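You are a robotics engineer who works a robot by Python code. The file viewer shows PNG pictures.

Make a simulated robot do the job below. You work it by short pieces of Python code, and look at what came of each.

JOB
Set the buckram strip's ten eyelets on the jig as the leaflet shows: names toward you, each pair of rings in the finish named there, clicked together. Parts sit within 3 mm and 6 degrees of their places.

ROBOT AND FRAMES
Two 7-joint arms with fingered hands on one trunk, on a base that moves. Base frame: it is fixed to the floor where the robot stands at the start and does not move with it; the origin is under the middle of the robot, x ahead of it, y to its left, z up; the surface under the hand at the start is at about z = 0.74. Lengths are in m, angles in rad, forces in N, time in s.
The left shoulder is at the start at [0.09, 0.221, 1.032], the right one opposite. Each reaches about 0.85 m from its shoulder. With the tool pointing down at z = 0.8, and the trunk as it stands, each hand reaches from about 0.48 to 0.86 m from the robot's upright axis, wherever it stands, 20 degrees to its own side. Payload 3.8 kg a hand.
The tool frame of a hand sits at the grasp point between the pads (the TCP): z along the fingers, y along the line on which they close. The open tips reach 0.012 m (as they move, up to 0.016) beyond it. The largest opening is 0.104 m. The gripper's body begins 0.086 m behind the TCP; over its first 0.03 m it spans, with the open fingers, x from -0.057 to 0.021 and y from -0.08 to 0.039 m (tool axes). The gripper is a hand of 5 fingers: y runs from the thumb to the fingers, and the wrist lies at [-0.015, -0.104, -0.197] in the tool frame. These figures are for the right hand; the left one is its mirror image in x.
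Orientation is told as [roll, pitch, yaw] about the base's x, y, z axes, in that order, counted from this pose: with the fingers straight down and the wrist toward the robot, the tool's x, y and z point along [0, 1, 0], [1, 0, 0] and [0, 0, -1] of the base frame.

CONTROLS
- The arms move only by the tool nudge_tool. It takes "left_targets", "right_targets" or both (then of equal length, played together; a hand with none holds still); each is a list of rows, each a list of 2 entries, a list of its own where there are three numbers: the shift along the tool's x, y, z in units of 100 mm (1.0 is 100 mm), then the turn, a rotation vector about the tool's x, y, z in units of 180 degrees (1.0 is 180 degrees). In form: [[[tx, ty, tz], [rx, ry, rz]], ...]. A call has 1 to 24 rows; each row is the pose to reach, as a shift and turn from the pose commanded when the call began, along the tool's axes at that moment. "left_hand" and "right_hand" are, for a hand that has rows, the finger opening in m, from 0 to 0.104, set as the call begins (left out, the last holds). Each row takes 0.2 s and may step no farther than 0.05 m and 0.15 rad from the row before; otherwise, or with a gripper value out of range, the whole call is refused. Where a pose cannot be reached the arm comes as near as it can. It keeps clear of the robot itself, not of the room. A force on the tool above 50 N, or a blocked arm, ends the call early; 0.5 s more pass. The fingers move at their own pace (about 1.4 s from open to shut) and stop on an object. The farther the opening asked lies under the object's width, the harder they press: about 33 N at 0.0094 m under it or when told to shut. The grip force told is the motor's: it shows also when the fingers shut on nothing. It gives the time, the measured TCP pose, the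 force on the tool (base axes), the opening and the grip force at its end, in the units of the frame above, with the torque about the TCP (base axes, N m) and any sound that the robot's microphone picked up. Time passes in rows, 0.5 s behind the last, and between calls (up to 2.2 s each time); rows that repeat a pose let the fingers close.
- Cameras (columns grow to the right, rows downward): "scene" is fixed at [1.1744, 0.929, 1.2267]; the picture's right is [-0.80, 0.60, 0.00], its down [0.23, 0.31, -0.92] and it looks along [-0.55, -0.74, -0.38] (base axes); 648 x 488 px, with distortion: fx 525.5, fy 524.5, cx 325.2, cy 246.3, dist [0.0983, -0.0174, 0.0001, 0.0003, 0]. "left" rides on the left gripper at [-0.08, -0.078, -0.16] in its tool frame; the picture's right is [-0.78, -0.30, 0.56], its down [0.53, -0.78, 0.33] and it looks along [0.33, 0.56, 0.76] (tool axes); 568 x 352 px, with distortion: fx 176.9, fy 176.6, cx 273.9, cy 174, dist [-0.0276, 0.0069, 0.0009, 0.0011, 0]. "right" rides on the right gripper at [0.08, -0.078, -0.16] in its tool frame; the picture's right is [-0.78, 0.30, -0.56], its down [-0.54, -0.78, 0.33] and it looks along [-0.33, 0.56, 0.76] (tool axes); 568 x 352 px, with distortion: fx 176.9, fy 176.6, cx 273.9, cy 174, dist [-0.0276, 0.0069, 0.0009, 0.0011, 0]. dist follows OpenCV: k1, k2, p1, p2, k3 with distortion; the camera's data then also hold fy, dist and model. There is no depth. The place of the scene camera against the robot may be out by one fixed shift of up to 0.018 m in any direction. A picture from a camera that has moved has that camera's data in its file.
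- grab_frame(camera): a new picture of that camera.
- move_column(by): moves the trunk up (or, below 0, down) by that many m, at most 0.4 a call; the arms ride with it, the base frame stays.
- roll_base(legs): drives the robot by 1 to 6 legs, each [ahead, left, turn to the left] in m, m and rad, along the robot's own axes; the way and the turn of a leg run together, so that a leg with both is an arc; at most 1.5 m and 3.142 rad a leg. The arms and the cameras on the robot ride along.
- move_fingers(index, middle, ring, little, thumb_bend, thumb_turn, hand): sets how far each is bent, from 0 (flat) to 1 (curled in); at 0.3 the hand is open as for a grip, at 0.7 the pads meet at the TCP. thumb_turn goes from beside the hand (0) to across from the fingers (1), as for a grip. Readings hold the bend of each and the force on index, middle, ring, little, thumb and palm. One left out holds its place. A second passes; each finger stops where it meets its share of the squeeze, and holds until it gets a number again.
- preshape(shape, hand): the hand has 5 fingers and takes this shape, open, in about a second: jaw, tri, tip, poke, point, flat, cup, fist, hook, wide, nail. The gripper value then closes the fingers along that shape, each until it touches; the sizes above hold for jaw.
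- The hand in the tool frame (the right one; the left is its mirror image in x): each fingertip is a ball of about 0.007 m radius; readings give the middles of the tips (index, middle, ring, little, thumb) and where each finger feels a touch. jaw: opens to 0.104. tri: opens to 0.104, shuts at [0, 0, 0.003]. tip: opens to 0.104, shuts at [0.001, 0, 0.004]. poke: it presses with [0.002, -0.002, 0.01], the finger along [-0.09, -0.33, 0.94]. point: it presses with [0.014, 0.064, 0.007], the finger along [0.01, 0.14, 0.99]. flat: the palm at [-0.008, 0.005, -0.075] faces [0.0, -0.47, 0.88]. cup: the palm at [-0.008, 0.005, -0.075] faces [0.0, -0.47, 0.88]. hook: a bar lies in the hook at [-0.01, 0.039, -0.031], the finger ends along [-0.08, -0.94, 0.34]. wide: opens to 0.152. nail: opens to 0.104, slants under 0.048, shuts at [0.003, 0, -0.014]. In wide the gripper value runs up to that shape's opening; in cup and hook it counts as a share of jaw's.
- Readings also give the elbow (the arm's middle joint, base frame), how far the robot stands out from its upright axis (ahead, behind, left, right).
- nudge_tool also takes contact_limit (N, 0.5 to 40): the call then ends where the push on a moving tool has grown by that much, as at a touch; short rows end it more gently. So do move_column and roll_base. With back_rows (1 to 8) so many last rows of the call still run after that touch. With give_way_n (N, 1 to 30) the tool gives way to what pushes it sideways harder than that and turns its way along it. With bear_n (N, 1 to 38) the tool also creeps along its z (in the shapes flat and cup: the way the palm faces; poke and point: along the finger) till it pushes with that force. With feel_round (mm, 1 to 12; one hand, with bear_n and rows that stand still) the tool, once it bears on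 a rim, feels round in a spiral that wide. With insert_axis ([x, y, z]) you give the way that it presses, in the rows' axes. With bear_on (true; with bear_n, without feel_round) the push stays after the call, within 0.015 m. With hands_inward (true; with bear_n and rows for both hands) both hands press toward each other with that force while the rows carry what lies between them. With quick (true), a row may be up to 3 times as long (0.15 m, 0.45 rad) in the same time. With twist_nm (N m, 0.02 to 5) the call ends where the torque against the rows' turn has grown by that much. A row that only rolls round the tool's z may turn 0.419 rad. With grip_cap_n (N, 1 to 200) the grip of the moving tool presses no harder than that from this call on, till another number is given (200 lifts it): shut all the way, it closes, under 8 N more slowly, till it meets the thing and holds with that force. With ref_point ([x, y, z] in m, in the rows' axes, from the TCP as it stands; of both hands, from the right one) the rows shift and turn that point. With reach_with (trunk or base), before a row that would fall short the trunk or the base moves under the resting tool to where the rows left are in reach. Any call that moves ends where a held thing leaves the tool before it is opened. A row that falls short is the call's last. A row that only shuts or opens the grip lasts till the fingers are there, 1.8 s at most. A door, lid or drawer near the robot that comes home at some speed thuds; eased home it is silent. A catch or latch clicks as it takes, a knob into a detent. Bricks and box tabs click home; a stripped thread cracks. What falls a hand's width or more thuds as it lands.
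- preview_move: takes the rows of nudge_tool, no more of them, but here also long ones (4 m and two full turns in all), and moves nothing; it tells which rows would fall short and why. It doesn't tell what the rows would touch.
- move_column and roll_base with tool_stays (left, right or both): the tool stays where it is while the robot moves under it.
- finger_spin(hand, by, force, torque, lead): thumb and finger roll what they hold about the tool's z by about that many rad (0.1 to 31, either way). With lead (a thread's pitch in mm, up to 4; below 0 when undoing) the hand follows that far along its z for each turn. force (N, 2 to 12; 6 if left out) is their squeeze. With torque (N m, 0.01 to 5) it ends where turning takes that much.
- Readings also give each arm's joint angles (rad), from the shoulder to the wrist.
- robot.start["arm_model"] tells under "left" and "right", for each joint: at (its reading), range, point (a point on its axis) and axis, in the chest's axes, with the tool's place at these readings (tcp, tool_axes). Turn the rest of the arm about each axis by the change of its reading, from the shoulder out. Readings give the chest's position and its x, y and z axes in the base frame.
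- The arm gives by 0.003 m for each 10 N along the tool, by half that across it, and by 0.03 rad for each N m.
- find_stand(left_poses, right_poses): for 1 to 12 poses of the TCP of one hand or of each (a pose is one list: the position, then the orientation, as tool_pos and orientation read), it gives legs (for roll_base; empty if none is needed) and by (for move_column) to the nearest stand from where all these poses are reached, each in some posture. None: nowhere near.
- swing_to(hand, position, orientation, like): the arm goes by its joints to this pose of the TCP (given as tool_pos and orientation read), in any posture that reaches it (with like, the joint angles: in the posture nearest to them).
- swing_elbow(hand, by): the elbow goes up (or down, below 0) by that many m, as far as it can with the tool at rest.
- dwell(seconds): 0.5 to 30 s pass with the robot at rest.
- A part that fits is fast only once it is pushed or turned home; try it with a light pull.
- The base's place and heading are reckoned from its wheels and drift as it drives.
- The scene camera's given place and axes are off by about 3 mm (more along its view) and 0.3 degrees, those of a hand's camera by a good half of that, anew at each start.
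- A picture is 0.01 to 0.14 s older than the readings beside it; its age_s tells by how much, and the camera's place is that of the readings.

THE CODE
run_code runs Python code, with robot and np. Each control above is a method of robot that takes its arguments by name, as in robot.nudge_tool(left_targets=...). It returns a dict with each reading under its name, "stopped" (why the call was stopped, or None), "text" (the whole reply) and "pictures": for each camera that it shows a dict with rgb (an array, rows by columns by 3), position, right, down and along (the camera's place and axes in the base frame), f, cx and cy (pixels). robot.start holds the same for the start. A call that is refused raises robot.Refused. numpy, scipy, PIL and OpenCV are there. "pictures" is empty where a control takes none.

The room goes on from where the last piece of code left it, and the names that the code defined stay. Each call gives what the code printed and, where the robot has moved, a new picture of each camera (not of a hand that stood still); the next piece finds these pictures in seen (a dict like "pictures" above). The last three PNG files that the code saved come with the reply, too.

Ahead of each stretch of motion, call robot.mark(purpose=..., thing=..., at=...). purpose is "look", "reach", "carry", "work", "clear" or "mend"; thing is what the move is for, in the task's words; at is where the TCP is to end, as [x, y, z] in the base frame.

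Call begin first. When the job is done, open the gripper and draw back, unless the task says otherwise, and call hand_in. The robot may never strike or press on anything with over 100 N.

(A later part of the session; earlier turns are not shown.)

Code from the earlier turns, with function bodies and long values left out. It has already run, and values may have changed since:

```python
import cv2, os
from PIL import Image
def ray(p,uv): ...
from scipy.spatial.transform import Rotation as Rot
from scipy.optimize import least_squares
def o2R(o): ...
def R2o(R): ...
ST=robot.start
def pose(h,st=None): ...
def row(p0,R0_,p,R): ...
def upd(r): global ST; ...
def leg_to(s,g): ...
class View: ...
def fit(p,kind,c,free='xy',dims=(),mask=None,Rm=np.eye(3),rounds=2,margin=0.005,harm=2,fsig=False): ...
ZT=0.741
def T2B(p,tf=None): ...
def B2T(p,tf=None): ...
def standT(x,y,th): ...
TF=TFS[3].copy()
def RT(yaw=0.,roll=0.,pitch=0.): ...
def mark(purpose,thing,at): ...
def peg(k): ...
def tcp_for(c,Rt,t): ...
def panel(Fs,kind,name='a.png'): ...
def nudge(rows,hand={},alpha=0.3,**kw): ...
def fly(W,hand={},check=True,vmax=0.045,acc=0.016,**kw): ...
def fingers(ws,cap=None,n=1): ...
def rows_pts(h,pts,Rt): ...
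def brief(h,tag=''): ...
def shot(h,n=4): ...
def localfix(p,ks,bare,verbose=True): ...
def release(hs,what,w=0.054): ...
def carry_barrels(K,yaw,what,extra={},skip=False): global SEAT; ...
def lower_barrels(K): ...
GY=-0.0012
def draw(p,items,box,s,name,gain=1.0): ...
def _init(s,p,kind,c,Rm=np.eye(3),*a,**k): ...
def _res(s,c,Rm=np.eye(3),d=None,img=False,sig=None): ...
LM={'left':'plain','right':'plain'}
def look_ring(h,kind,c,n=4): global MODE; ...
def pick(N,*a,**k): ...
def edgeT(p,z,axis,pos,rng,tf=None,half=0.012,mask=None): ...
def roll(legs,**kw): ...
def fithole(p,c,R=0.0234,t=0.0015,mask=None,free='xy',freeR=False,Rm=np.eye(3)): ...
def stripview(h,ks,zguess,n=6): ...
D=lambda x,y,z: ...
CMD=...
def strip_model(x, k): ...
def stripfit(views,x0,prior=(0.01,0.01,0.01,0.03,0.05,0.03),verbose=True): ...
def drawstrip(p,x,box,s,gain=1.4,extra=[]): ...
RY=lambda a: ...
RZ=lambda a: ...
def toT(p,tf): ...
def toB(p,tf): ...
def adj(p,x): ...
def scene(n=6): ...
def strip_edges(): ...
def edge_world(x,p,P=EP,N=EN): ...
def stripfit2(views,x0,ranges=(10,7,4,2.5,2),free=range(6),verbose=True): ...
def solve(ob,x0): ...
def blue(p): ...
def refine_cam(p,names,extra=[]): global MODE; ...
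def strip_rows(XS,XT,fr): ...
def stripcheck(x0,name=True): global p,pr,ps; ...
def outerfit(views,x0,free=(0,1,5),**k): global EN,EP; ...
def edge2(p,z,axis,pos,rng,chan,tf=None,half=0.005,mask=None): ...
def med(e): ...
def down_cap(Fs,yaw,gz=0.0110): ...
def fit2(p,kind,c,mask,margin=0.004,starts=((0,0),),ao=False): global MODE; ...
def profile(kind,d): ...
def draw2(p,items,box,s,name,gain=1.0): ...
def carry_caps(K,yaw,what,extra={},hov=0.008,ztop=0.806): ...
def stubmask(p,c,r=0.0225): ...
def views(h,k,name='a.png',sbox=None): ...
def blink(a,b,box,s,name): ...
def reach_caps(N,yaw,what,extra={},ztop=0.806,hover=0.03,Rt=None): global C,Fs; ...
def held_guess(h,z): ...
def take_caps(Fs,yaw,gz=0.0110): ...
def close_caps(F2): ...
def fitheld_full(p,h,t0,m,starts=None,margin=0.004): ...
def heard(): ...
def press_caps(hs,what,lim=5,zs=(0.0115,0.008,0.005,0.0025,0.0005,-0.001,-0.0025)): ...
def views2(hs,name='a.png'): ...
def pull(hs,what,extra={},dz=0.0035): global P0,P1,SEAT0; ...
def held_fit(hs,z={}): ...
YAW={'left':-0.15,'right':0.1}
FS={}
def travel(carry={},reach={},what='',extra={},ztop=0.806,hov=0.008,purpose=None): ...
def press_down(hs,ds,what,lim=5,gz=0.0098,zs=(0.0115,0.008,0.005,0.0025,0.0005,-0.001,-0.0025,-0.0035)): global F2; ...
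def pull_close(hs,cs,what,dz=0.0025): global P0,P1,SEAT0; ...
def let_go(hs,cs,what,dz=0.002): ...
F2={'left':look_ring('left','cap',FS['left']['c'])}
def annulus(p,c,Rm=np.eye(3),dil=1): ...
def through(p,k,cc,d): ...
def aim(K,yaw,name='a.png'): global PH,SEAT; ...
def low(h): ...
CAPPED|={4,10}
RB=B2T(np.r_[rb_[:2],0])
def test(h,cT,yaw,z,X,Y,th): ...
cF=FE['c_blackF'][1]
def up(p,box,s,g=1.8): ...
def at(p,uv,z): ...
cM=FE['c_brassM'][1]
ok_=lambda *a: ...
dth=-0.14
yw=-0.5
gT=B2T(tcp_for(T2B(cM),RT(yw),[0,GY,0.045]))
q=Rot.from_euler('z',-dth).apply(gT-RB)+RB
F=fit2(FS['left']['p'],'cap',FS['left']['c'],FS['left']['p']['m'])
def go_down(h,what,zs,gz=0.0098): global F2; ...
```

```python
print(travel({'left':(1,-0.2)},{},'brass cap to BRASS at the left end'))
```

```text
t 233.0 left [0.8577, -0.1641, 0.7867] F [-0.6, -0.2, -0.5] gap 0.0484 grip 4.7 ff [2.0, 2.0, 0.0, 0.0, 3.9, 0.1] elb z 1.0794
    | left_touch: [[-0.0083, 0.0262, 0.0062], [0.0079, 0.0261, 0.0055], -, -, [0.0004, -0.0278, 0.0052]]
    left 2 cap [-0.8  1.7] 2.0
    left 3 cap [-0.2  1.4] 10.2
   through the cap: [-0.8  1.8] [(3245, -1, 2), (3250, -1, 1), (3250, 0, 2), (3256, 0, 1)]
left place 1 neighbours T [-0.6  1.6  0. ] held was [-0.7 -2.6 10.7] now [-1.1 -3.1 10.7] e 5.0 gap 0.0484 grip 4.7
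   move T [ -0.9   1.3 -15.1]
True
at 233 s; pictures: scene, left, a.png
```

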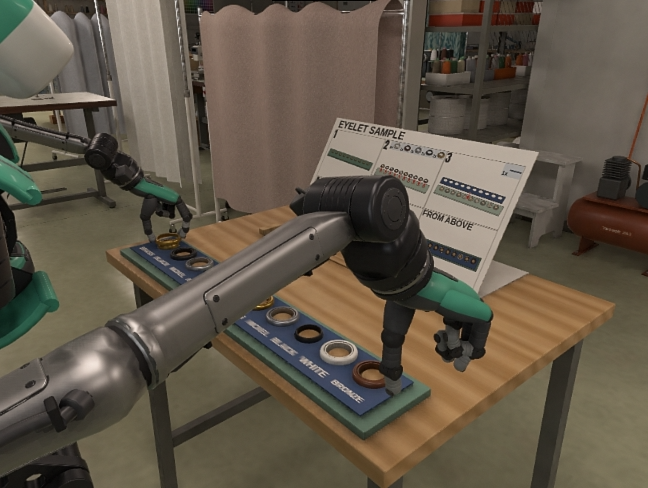

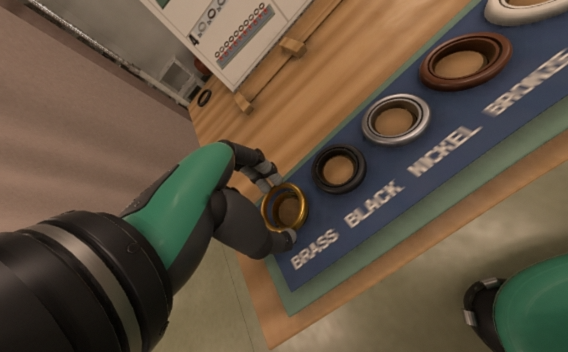

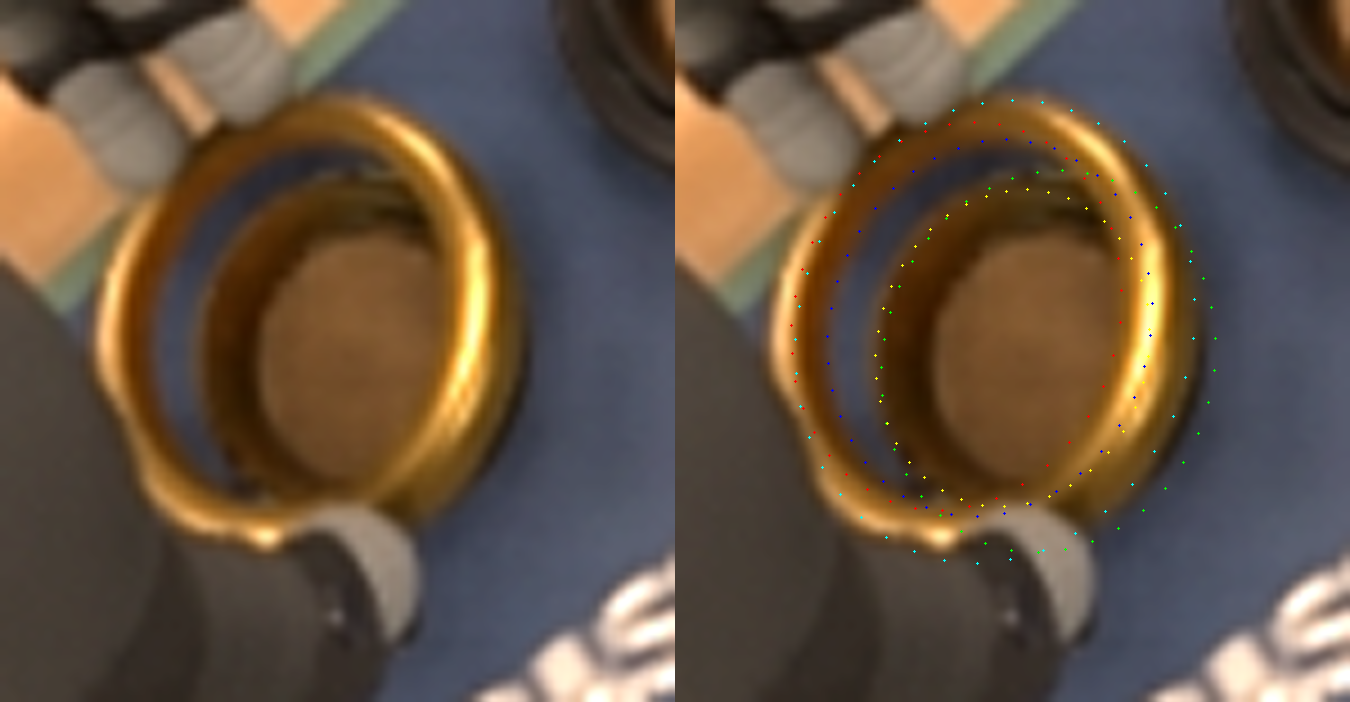

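```python
ok=press_down(['left'],[],'brass cap: press till it clicks'); print(ok,heard())
if 'snap' in ''.join(heard()):
    if ST['left_ft_force'][2]>3 and not ST['stopped']: CMD['left']=(np.r_[CMD['left'][0][:2],SEAT['left'][0][2]],CMD['left'][1]); print('note: pressing')
    else: pull_close(['left'],[],'brass cap: light pull to check the click',dz=0.003)
```

```text
STOP: stopped in row 8 (left hand): the force on the tool changed by as much as was asked; the commanded pose now lies on the row's line, as far along as the tool got
 t 235.3 left [0.8574, -0.165, 0.7726] F [1.4, 0.0, 1.9] gap 0.0485 grip 5.5 ff [2.1, 2.0, 0.0, 0.0, 5.2, 0.0] elb z 1.0806
    | left_touch: [[-0.007, 0.0255, 0.0067], [0.0079, 0.0256, 0.0068], -, -, [-0.001, -0.03, 0.0048]]
    | heard: snap
    | stopped in row 8 (left hand): the force on the tool changed by as much as was asked; the commanded pose now lies on the row's line, as far along as the tool got
   off seat [-1.8 -0.4  0.4] torque [-0.01, -0.06, 0.01]
True ['heard: snap']
 t 236.0 left [0.8578, -0.1621, 0.7744] F [0.1, -1.0, -1.7] gap 0.048 grip 5.3 ff [1.5, 1.5, 0.1, 0.1, 3.5, 0.1] elb z 1.0805
    | left_touch: [[-0.0068, 0.0268, 0.0059], [0.0078, 0.0249, 0.0052], -, -, [-0.0011, -0.0278, 0.0062]]
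   rose [0.5 1.5 2.1]
at 236 s; pictures: scene, left, a.png, c.png
```

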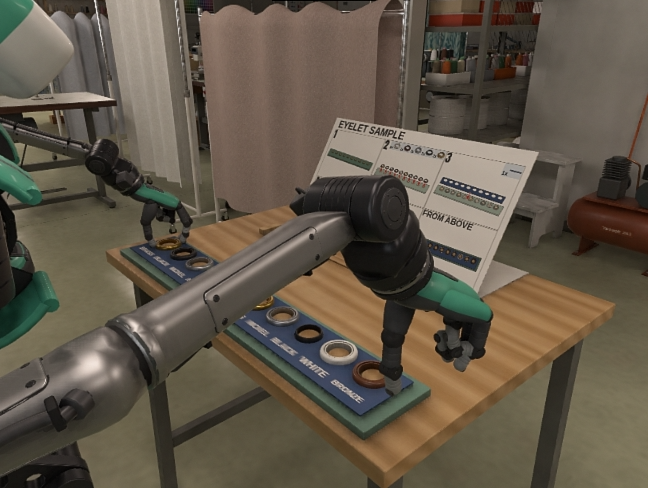

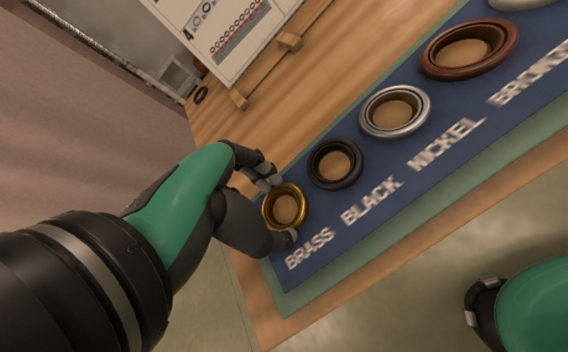

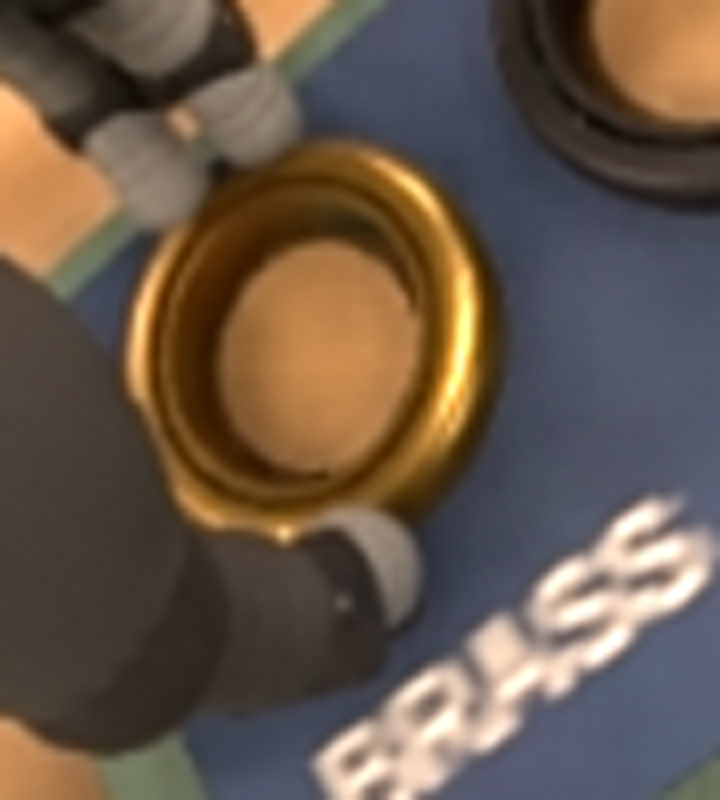

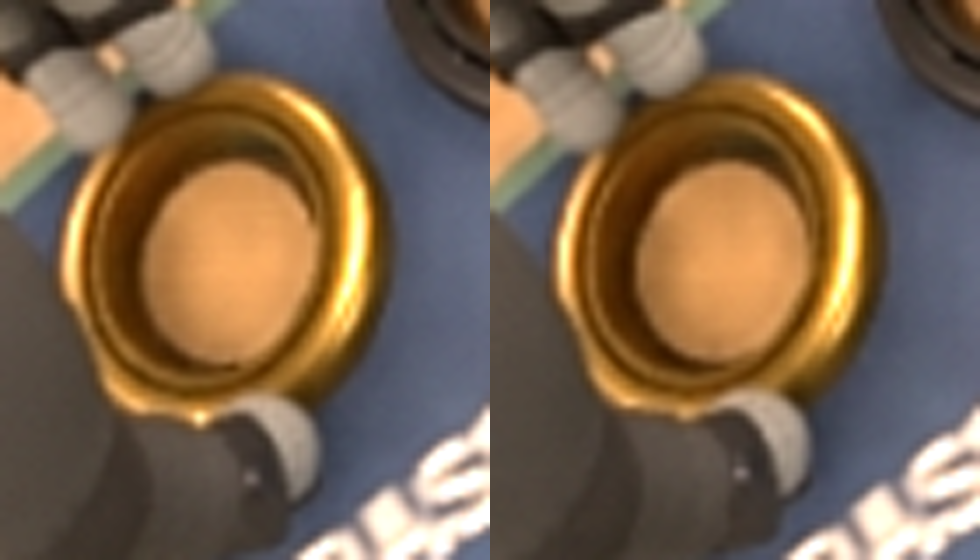

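```python
let_go(['left'],[],'brass eyelet',dz=0.0015); CAPPED.add(1)
rb_=ST['robot x, y, heading']; RB=B2T(np.r_[rb_[:2],0]); TH=(rb_[2]-TF[2]+np.pi)%(2*np.pi)-np.pi; print('robot',RB,TH)
sc=scene(4); pl2=shot('left',5)
Image.fromarray(np.hstack([draw2(sc,[],(0,100,130,400),3,None,1.8),draw2(sc,[],(270,100,400,400),3,None,1.2),cv2.resize(draw2(pl2,[],(140,0,320,130),6,None,1.5),(1080,900))])).save('a.png')
o=B2T(np.array(sc['position'])); Rr=Rot.from_euler('z',-TH)
for uv in ((57,303),(42,200),(30,255)):
    v=B2T(np.array(sc['position'])+ray(sc,np.array([uv],float))[0])-o; o2=Rr.apply(o-RB); v2=Rr.apply(v)
    print(uv,[(o2+v2*(y-o2[1])/v2[1]).round(3) for y in (-0.1,0,0.1,0.15)])
for X,Y,th in [(-0.38,0.03,-0.42),(-0.38,0.04,-0.5),(-0.39,0.05,-0.55),(-0.37,0.05,-0.45),(-0.40,0.06,-0.65)]:
    print('stand',X,Y,th,'far',[[ok_('left',cF+[d,0.3*d,0],yw,0.751,X,Y,th) for d in (0,0.01,0.02)] for yw in (-0.2,-0.1,0.0)],
      'p8',[[ok_('left',np.array([-d,-0.18,0]),yw,0.772,X,Y,th) for d in (0,0.02,0.04)] for yw in (-0.3,-0.6)])
```

```text
t 236.9 left [0.8603, -0.1625, 0.7736] F [0.2, -0.5, 0.6] gap 0.055 grip 0.0 ff [0.0, 0.0, 0.0, 0.0, 0.1, 0.0] elb z 1.0805
robot [-0.4956  0.0115  0.    ] -0.14615376857192075
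(57, 303) [array([ 0.179, -0.1  ,  0.914]), array([0.185, 0.   , 0.866]), array([0.192, 0.1  , 0.818]), array([0.195, 0.15 , 0.794])]
(42, 200) [array([ 0.186, -0.1  ,  1.042]), array([0.194, 0.   , 1.013]), array([0.201, 0.1  , 0.985]), array([0.205, 0.15 , 0.971])]
(30, 255) [array([ 0.164, -0.1  ,  0.98 ]), array([0.167, 0.   , 0.943]), array([0.171, 0.1  , 0.905]), array([0.173, 0.15 , 0.886])]
stand -0.38 0.03 -0.42 far [[1, 1, 0], [1, 1, 0], [1, 1, 1]] p8 [[0, 0, 0], [1, 0, 0]]
stand -0.38 0.04 -0.5 far [[1, 1, 1], [1, 1, 1], [1, 1, 1]] p8 [[1, 0, 0], [1, 0, 0]]
stand -0.39 0.05 -0.55 far [[1, 1, 0], [1, 1, 1], [1, 1, 1]] p8 [[1, 0, 0], [1, 1, 0]]
stand -0.37 0.05 -0.45 far [[1, 1, 1], [1, 1, 1], [1, 1, 1]] p8 [[0, 0, 0], [1, 0, 0]]
stand -0.4 0.06 -0.65 far [[1, 1, 0], [1, 1, 1], [1, 1, 1]] p8 [[1, 1, 0], [1, 1, 0]]
at 237 s; pictures: scene, left, b.png, a.png
```

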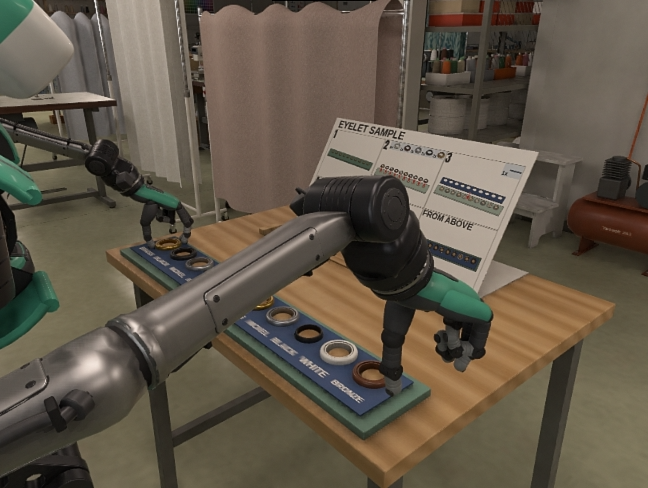

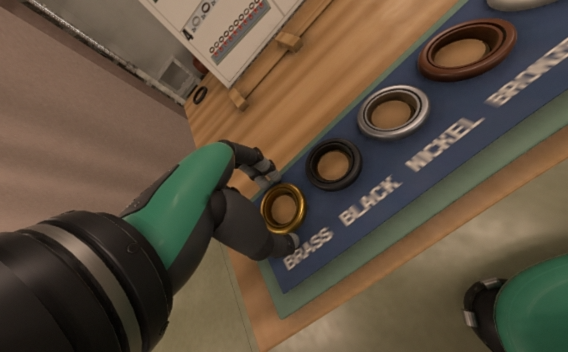

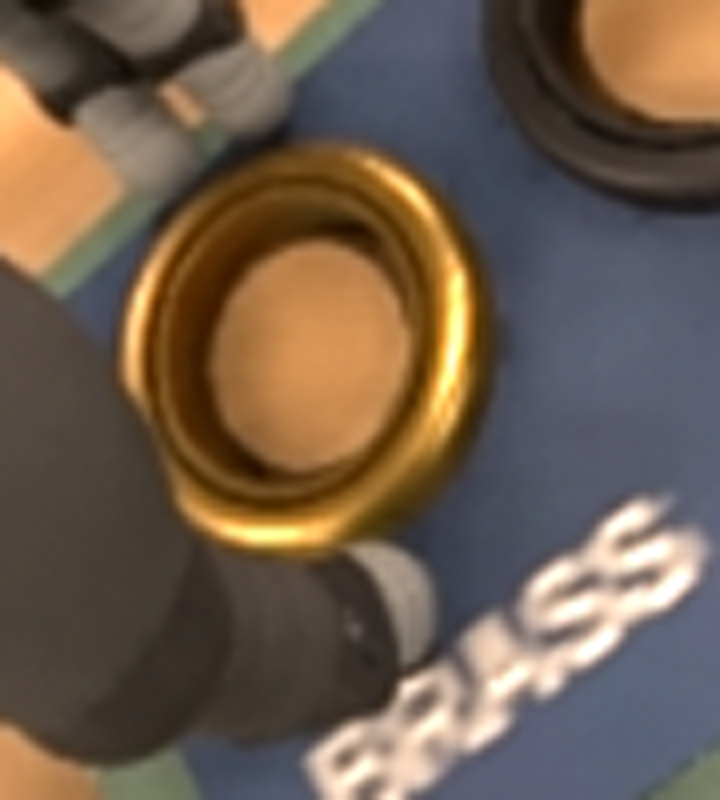

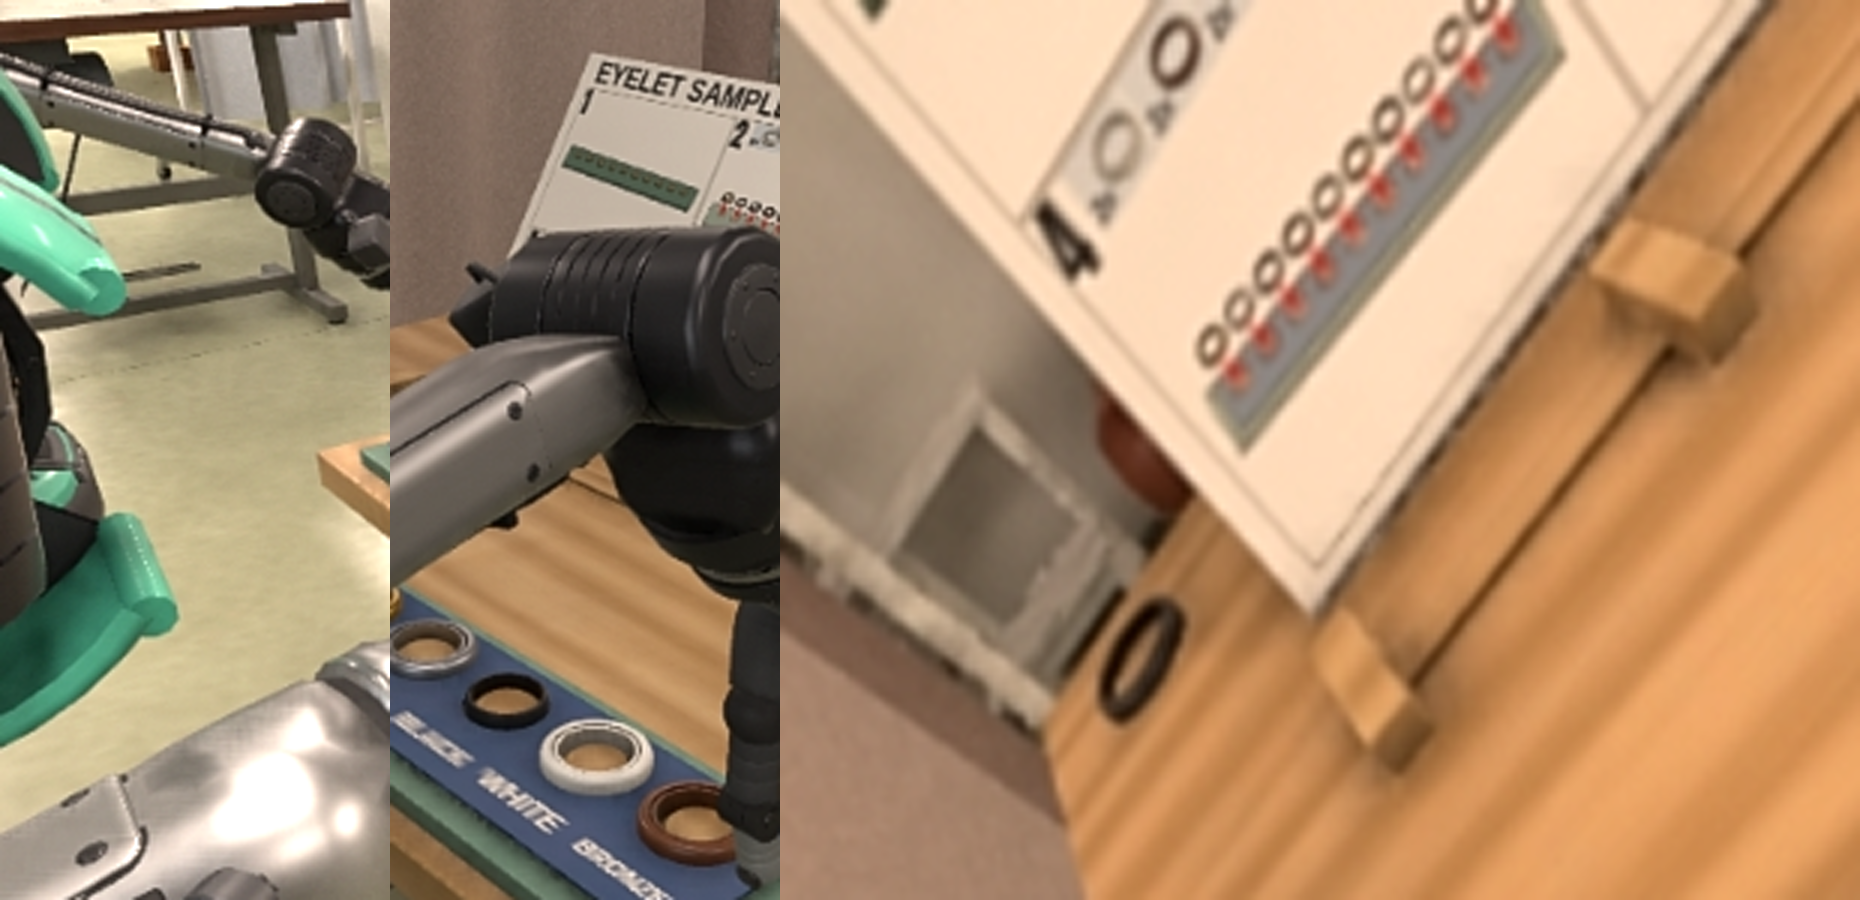

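```python
def testp(h,pts,X,Y,th):
    rows=[]
    for cT,yaw in pts:
        rel=Rot.from_euler('z',-th).apply(np.r_[cT[:2],0]-[X,Y,0]); q=Rot.from_euler('z',TH).apply(rel)+[RB[0],RB[1],0]; q[2]=cT[2]
        rows.append(row(*CMD[h],T2B(q),RT(yaw-th+TH)))
    return robot.preview_move(**{h+'_targets':rows})['text'].split('\n')[0][:260]
for X,Y,th in [(-0.38,0.04,-0.5),(-0.39,0.05,-0.55),(-0.40,0.06,-0.65),(-0.395,0.04,-0.6)]:
    print(X,Y,th,test('left',np.array([-0.02,-0.18,0]),-0.6,0.772,X,Y,th))
    for yw in (-0.5,-0.8):
        for d in (0,0.02,0.04):
            print('   ',yw,d,testp('left',[([0.25,0.37,0.806],-0.1),([0.468,0.37,0.751],-0.1),([0.25,0.35,0.806],-0.1),([0.1,0.05,0.806],-0.4),([-d,-0.18,0.80],yw),([-d,-0.18,0.77],yw)],X,Y,th))
print('leaflet corner',at(pl2,(140+(1310-780)/6,612/900*130),0.741).round(3), 'cap',at(pl2,(140+(1142-780)/6,662/900*130),0.745).round(3))
c0=at(pl2,(140+(1310-780)/6,612/900*130),0.741)
o=B2T(np.array(sc['position'])); v=B2T(np.array(sc['position'])+ray(sc,np.array([(337,117.5)],float))[0])-o; print('top corner at same Y',(o+v*(c0[1]-o[1])/v[1]).round(3))
```

```text
-0.38 0.04 -0.5 (array([ 0.421, -0.02 ]), 'left hand would fall short: row 1 (row 1: joint 4 at its end (1 is at the shoulder); short by 0.261 m and 0.017 rad; another posture of the arm reaches the last pose; with reach_with the robot looks for a place from which the rows')
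    -0.5 0 left hand would fall short: row 4, 5, 6 (row 4: joint 4 at its end (1 is at the shoulder); short by 0.108 m and 0.105 rad; another posture of the arm reaches the last pose; with reach_with the robot looks for a place from which the rows are in reach)
    -0.5 0.02 left hand would fall short: row 4, 5, 6 (row 4: joint 4 at its end (1 is at the shoulder); short by 0.108 m and 0.105 rad; another posture of the arm reaches the last pose; with reach_with the robot looks for a place from which the rows are in reach)
    -0.5 0.04 left hand would fall short: row 4, 5, 6 (row 4: joint 4 at its end (1 is at the shoulder); short by 0.108 m and 0.105 rad; another posture of the arm reaches the last pose; with reach_with the robot looks for a place from which the rows are in reach)
    -0.8 0 left hand would fall short: row 4, 5, 6 (row 4: joint 4 at its end (1 is at the shoulder); short by 0.108 m and 0.105 rad; another posture of the arm reaches the last pose; with reach_with the robot looks for a place from which the rows are in reach)
    -0.8 0.02 left hand would fall short: row 4, 5, 6 (row 4: joint 4 at its end (1 is at the shoulder); short by 0.108 m and 0.105 rad; another posture of the arm reaches the last pose; with reach_with the robot looks for a place from which the rows are in reach)
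    -0.8 0.04 left hand would fall short: row 4, 5, 6 (row 4: joint 4 at its end (1 is at the shoulder); short by 0.108 m and 0.105 rad; another posture of the arm reaches the last pose; with reach_with the robot looks for a place from which the rows are in reach)
-0.39 0.05 -0.55 (array([ 0.436, -0.003]), 'every row is in reach')
    -0.5 0 left hand would fall short: row 4, 5, 6 (row 4: joint 4 at its end (1 is at the shoulder); short by 0.097 m and 0.07 rad; another posture of the arm reaches the last pose; with reach_with the robot looks for a place from which the rows are in reach)
    -0.5 0.02 left hand would fall short: row 4, 5, 6 (row 4: joint 4 at its end (1 is at the shoulder); short by 0.097 m and 0.07 rad; another posture of the arm reaches the last pose; with reach_with the robot looks for a place from which the rows are in reach)
    -0.5 0.04 left hand would fall short: row 4, 5, 6 (row 4: joint 4 at its end (1 is at the shoulder); short by 0.097 m and 0.07 rad; another posture of the arm reaches the last pose; with reach_with the robot looks for a place from which the rows are in reach)
    -0.8 0 left hand would fall short: row 4, 5, 6 (row 4: joint 4 at its end (1 is at the shoulder); short by 0.097 m and 0.07 rad; another posture of the arm reaches the last pose; with reach_with the robot looks for a place from which the rows are in reach)
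    -0.8 0.02 left hand would fall short: row 4, 5, 6 (row 4: joint 4 at its end (1 is at the shoulder); short by 0.097 m and 0.07 rad; another posture of the arm reaches the last pose; with reach_with the robot looks for a place from which the rows are in reach)
    -0.8 0.04 left hand would fall short: row 4, 5, 6 (row 4: joint 4 at its end (1 is at the shoulder); short by 0.097 m and 0.07 rad; another posture of the arm reaches the last pose; with reach_with the robot looks for a place from which the rows are in reach)
-0.4 0.06 -0.65 (array([0.448, 0.039]), 'every row is in reach')
    -0.5 0 left hand would fall short: row 4, 5, 6 (row 4: joint 4 at its end (1 is at the shoulder); short by 0.104 m and 0.087 rad; another posture of the arm reaches the last pose; with reach_with the robot looks for a place from which the rows are in reach)
    -0.5 0.02 left hand would fall short: row 4, 5, 6 (row 4: joint 4 at its end (1 is at the shoulder); short by 0.104 m and 0.087 rad; another posture of the arm reaches the last pose; with reach_with the robot looks for a place from which the rows are in reach)
    -0.5 0.04 left hand would fall short: row 4, 5, 6 (row 4: joint 4 at its end (1 is at the shoulder); short by 0.104 m and 0.087 rad; another posture of the arm reaches the last pose; with reach_with the robot looks for a place from which the rows are in reach)
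    -0.8 0 left hand would fall short: row 4, 5, 6 (row 4: joint 4 at its end (1 is at the shoulder); short by 0.104 m and 0.087 rad; another posture of the arm reaches the last pose; with reach_with the robot looks for a place from which the rows are in reach)
    -0.8 0.02 left hand would fall short: row 4, 5, 6 (row 4: joint 4 at its end (1 is at the shoulder); short by 0.104 m and 0.087 rad; another posture of the arm reaches the last pose; with reach_with the robot looks for a place from which the rows are in reach)
    -0.8 0.04 left hand would fall short: row 4, 5, 6 (row 4: joint 4 at its end (1 is at the shoulder); short by 0.104 m and 0.087 rad; another posture of the arm reaches the last pose; with reach_with the robot looks for a place from which the rows are in reach)
-0.395 0.04 -0.6 (array([0.434, 0.03 ]), 'left hand would fall short: row 1 (row 1: joint 4 at its end (1 is at the shoulder); short by 0.19 m and 0.035 rad; another posture of the arm reaches the last pose; with reach_with the robot looks for a place from which the rows ')
    -0.5 0 left hand would fall short: row 4, 5, 6 (row 4: joint 4 at its end (1 is at the shoulder); short by 0.098 m and 0.07 rad; another posture of the arm reaches the last pose; with reach_with the robot looks for a place from which the rows are in reach)
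    -0.5 0.02 left hand would fall short: row 4, 5, 6 (row 4: joint 4 at its end (1 is at the shoulder); short by 0.098 m and 0.07 rad; another posture of the arm reaches the last pose; with reach_with the robot looks for a place from which the rows are in reach)
    -0.5 0.04 left hand would fall short: row 4, 5, 6 (row 4: joint 4 at its end (1 is at the shoulder); short by 0.098 m and 0.07 rad; another posture of the arm reaches the last pose; with reach_with the robot looks for a place from which the rows are in reach)
    -0.8 0 left hand would fall short: row 4, 5, 6 (row 4: joint 4 at its end (1 is at the shoulder); short by 0.098 m and 0.07 rad; another posture of the arm reaches the last pose; with reach_with the robot looks for a place from which the rows are in reach)
    -0.8 0.02 left hand would fall short: row 4, 5, 6 (row 4: joint 4 at its end (1 is at the shoulder); short by 0.098 m and 0.07 rad; another posture of the arm reaches the last pose; with reach_with the robot looks for a place from which the rows are in reach)
    -0.8 0.04 left hand would fall short: row 4, 5, 6 (row 4: joint 4 at its end (1 is at the shoulder); short by 0.098 m and 0.07 rad; another posture of the arm reaches the last pose; with reach_with the robot looks for a place from which the rows are in reach)
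leaflet corner [0.344 0.292 0.741] cap [0.442 0.366 0.745]
top corner at same Y [0.492 0.292 1.004]
at 237 s; pictures: scene
```

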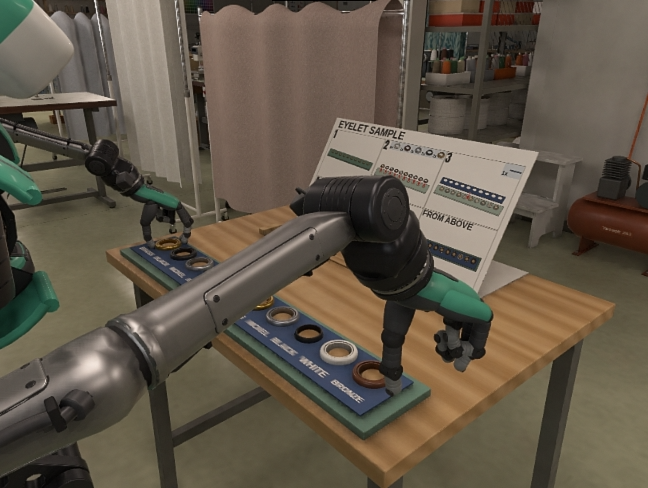

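```python
for X,Y,th in [(-0.38,0.04,-0.5),(-0.39,0.05,-0.55),(-0.40,0.06,-0.65)]:
    for yw in (-0.6,-0.85):
        for d in (0,0.02):
            print(X,Y,th,yw,d,testp('left',[([0.25,0.37,0.806],-0.1),([0.468,0.37,0.751],-0.1),([0.27,0.35,0.806],-0.1),([0.255,0.16,0.806],-0.2),([0.2,-0.03,0.806],-0.45),([0.1,-0.14,0.806],yw+0.1),([-d,-0.18,0.80],yw),([-d,-0.18,0.77],yw)],X,Y,th)[:130])
for q in (pl2,):
    F=fit(q,'cap',T2B(cF),mask=q['m'],margin=0.008,rounds=4); print(B2T(F['c']).round(4),F['e'])
    F2_=fit(q,'cap',T2B([0.442,0.366,ZT]),mask=q['m'],margin=0.008,rounds=4); print(B2T(F2_['c']).round(4),F2_['e'])
    Image.fromarray(np.hstack([draw2(q,[('cap',c)],(180,75,225,115),14,None,1.6) for c in (T2B(cF),F2_['c'])])).save('a.png')
```

```text
-0.38 0.04 -0.5 -0.6 0 every row is in reach
-0.38 0.04 -0.5 -0.6 0.02 every row is in reach
-0.38 0.04 -0.5 -0.85 0 every row is in reach
-0.38 0.04 -0.5 -0.85 0.02 every row is in reach
-0.39 0.05 -0.55 -0.6 0 every row is in reach
-0.39 0.05 -0.55 -0.6 0.02 every row is in reach
-0.39 0.05 -0.55 -0.85 0 every row is in reach
-0.39 0.05 -0.55 -0.85 0.02 every row is in reach
-0.4 0.06 -0.65 -0.6 0 every row is in reach
-0.4 0.06 -0.65 -0.6 0.02 every row is in reach
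-0.4 0.06 -0.65 -0.85 0 every row is in reach
-0.4 0.06 -0.65 -0.85 0.02 every row is in reach
[0.4577 0.3687 0.741 ] 2.7721041607843353
[0.4422 0.3657 0.741 ] 5.107357813767947
at 237 s; pictures: scene, a.png
```

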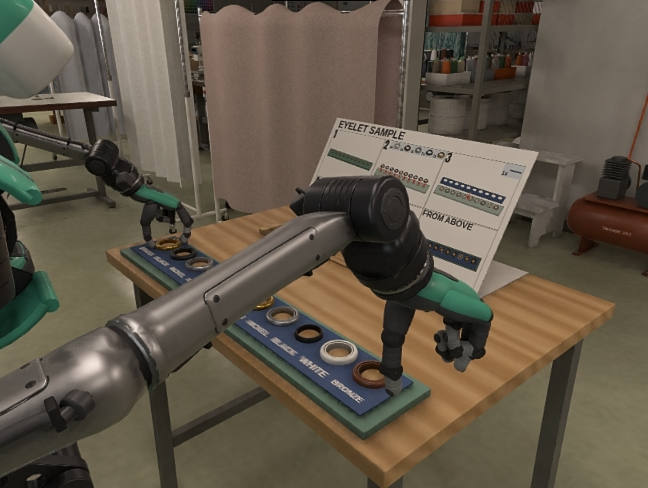

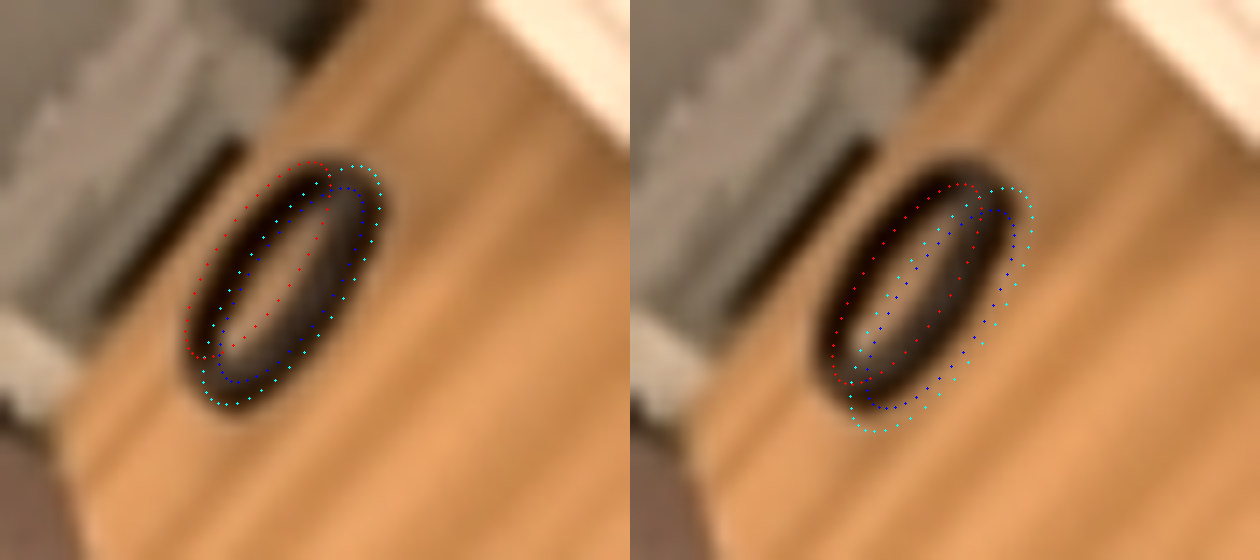

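```python
print('rack feet',[at(sc,uv,0.05).round(2) for uv in ((222,216),(172,225))], at(sc,(111,200),0.02).round(2))
```

```text
rack feet [array([1.23, 2.22, 0.05]), array([0.89, 2.27, 0.05])] [0.84 3.13 0.02]
at 237 s; pictures: none, as the robot has not moved
```

```python
mark('reach','last black cap',T2B(cF)+[0,0,0.011])
p0,R0_=CMD['left']
W={'left':[(p0+[0,0,0.022],R0_),(p0+D(0.02,0.004,0.033),R0_),(T2B([0.24,0.372,0.806]),RT(-0.1))]}
fly(W,hand={'left':0.068}); brief('left')
leg=leg_to(ST['robot x, y, heading'],standT(-0.385,0.045,-0.52)); print(leg)
r=upd(robot.roll_base(legs=[leg],tool_stays='left')); print(r['stopped']); 
for h in CMD: CMD[h]=pose(h)
rb_=ST['robot x, y, heading']; RB=B2T(np.r_[rb_[:2],0]); TH=(rb_[2]-TF[2]+np.pi)%(2*np.pi)-np.pi; print('robot',RB,TH)
brief('left'); print(B2T(pose('left')[0]),R2o(RT(0).T@pose('left')[1]@o2R([0,0,0])) ,ST['left_orientation'],R2o(RT(-0.1)))
pl2=shot('left',5)
F=fit(pl2,'cap',T2B(cF),mask=pl2['m'],margin=0.006,rounds=4); print(B2T(F['c']).round(4),F['e'],F['frac'])
draw2(pl2,[('cap',F['c'])],(140,0,400,200),5,'a.png',1.5);
```

```text
t 239.9 left [0.629, -0.2431, 0.8074] F [-0.2, -0.4, 0.4] gap 0.0689 grip 0.1 ff [0.0, 0.1, 0.1, 0.0, 0.1, 0.0] elb z 0.9841
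[0.09414730811719055, 0.06824100166467854, -0.3738462314280806]
None
robot [-0.3808  0.0397  0.    ] -0.5081537685719191
 t 243.5 left [0.6329, -0.2487, 0.8068] F [0.4, 0.2, -0.2] gap 0.0689 grip 0.1 ff [0.0, 0.1, 0.0, 0.0, 0.1, 0.1] elb z 1.1267
[0.2374 0.3791 0.8068] [-0.01  -0.001  0.099] [-0.001, -0.01, -3.108] [ 0.     0.    -3.109]
[0.4521 0.3749 0.741 ] 2.720742597951871 1.088448886753987
at 244 s; pictures: scene, right, left, a.png
```

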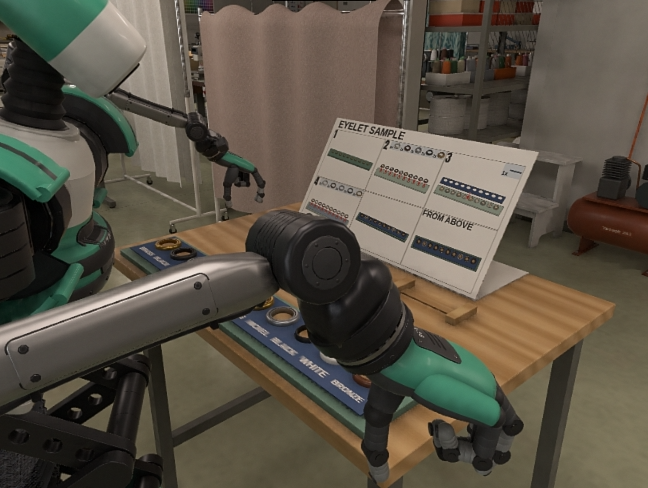

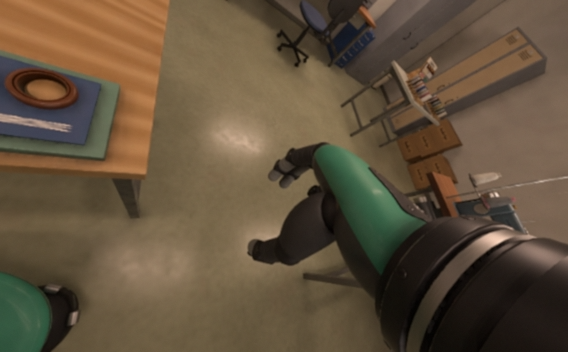

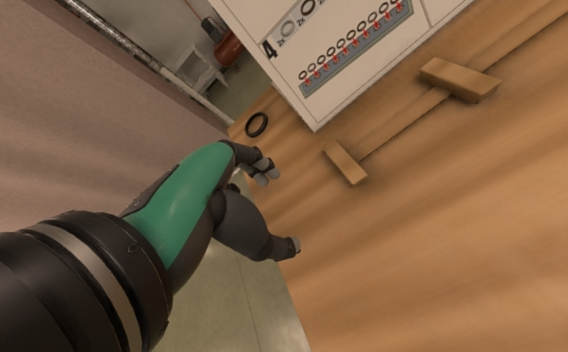

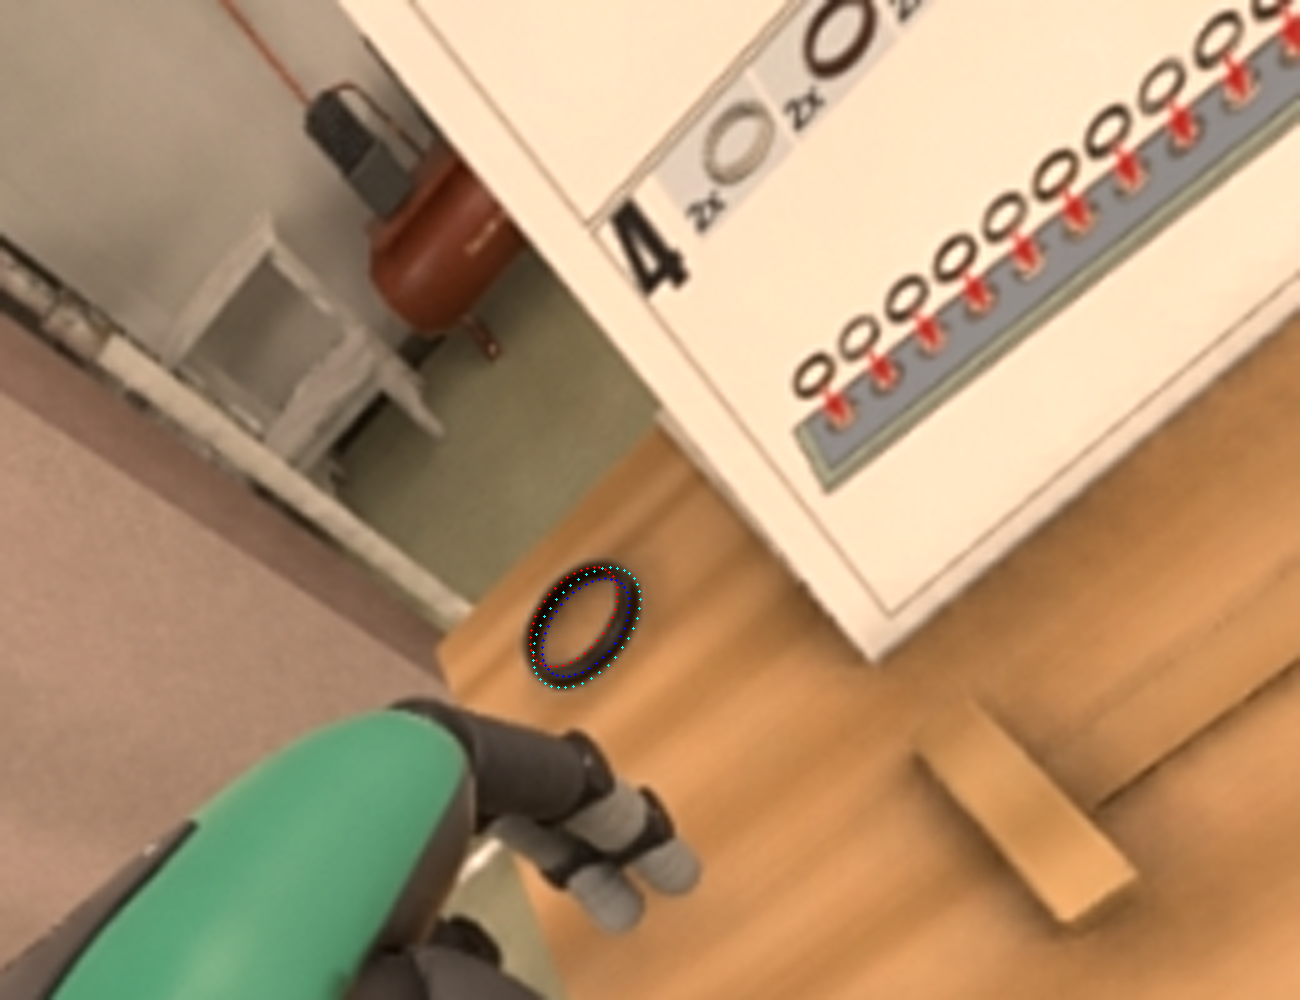

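```python
print(TF)
pr2=shot('right',6); best=None
for dx in (-0.02,-0.015,-0.01,-0.005,0,0.005):
    for dy in (-0.005,0,0.005,0.01,0.015):
        c=peg(10)+D(dx,dy,0.0062); V=View(pr2,'cap',peg(10)+D(-0.005,0.005,0.0062),mask=pr2['m'],margin=0.014); e=np.sum(np.sqrt(1+(V.res(c)/8)**2))
        if best is None or e<best[0]: best=(e,c,dx,dy)
print(best[2:])
G10=fit(pr2,'cap',best[1],mask=pr2['m']|stubmask(pr2,best[1]-[0,0,0.0062],0.019),margin=0.004,rounds=4); print('eyelet 10 seen',B2T(G10['c']).round(4),G10['e'])
draw2(pr2,[('cap',G10['c'])],(0,40,170,190),7,'a.png',1.5)
print('leaflet corner',at(pl2,(140+875/5-0.4,660/5-0.4),0.741).round(4))
print('bench corner',at(pr2,(146.5,172.5),0.741).round(4))
```

```text
[ 0.8181  0.1585 -3.009 ]
(0, 0.005)
eyelet 10 seen [ 0.0043 -0.3165  0.7613] 3.9912003210337863
leaflet corner [0.3367 0.2975 0.741 ]
bench corner [-0.0937 -0.436   0.741 ]
at 244 s; pictures: a.png
```

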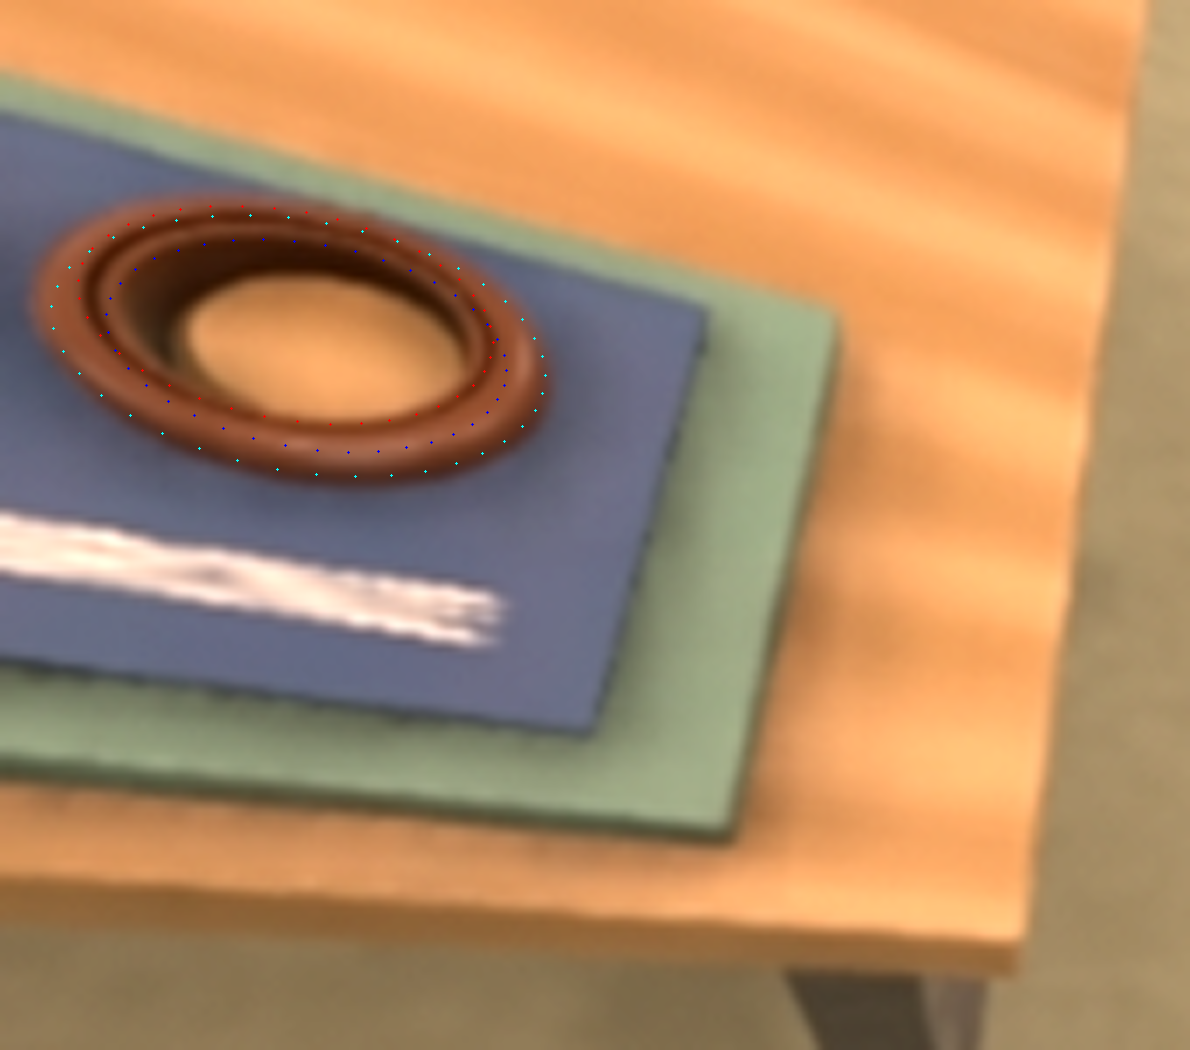

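```python
TF_old=TF.copy()
Bp=np.array([F['c'][:2],G10['c'][:2]]); Tt=np.array([[0.4583,0.3672,0],[0,-0.324,0]])
res=least_squares(lambda x:np.r_[(T2B(Tt,x)[:,:2]-Bp).ravel(),(x[2]-TF_old[2])*0.25],TF_old); TF=res.x; print(TF,TF-TF_old,(res.fun*1000).round(1))
cFB=0.5*(F['c']+T2B(cF)); YAW['left']=-0.1; LM['left']='plain'
g=tcp_for(cFB,RT(-0.1),[0,GY,0.034]); gT=B2T(g)
W={'left':[(T2B([0.34,gT[1]+0.003,0.802]),RT(-0.1)),(T2B([gT[0]-0.02,gT[1],0.789]),RT(-0.1)),(g,RT(-0.1))]}
mark('reach','last black cap',cFB+[0,0,0.011])
fly(W,contact_limit=None) if False else fly(W)
brief('left')
FS['left']=look_ring('left','cap',cFB); print(B2T(FS['left']['c']).round(4),FS['left']['e'],ST['left_orientation']); panel({'left':FS['left']},'cap','b.png')
```

```text
[ 0.8195  0.1531 -2.9999] [ 0.0014 -0.0054  0.0091] [-1.8 -2.2  1.8  2.2  2.3]
 t 245.6 left [0.4181, -0.2721, 0.7778] F [0.0, 0.2, -0.3] gap 0.0689 grip 0.2 ff [0.0, 0.0, 0.0, 0.0, 0.0, 0.0] elb z 0.9955
[0.4578 0.3654 0.741 ] 2.5192432961648823 [0.0, 0.002, -3.102]
at 246 s; pictures: scene, left, b.png
```

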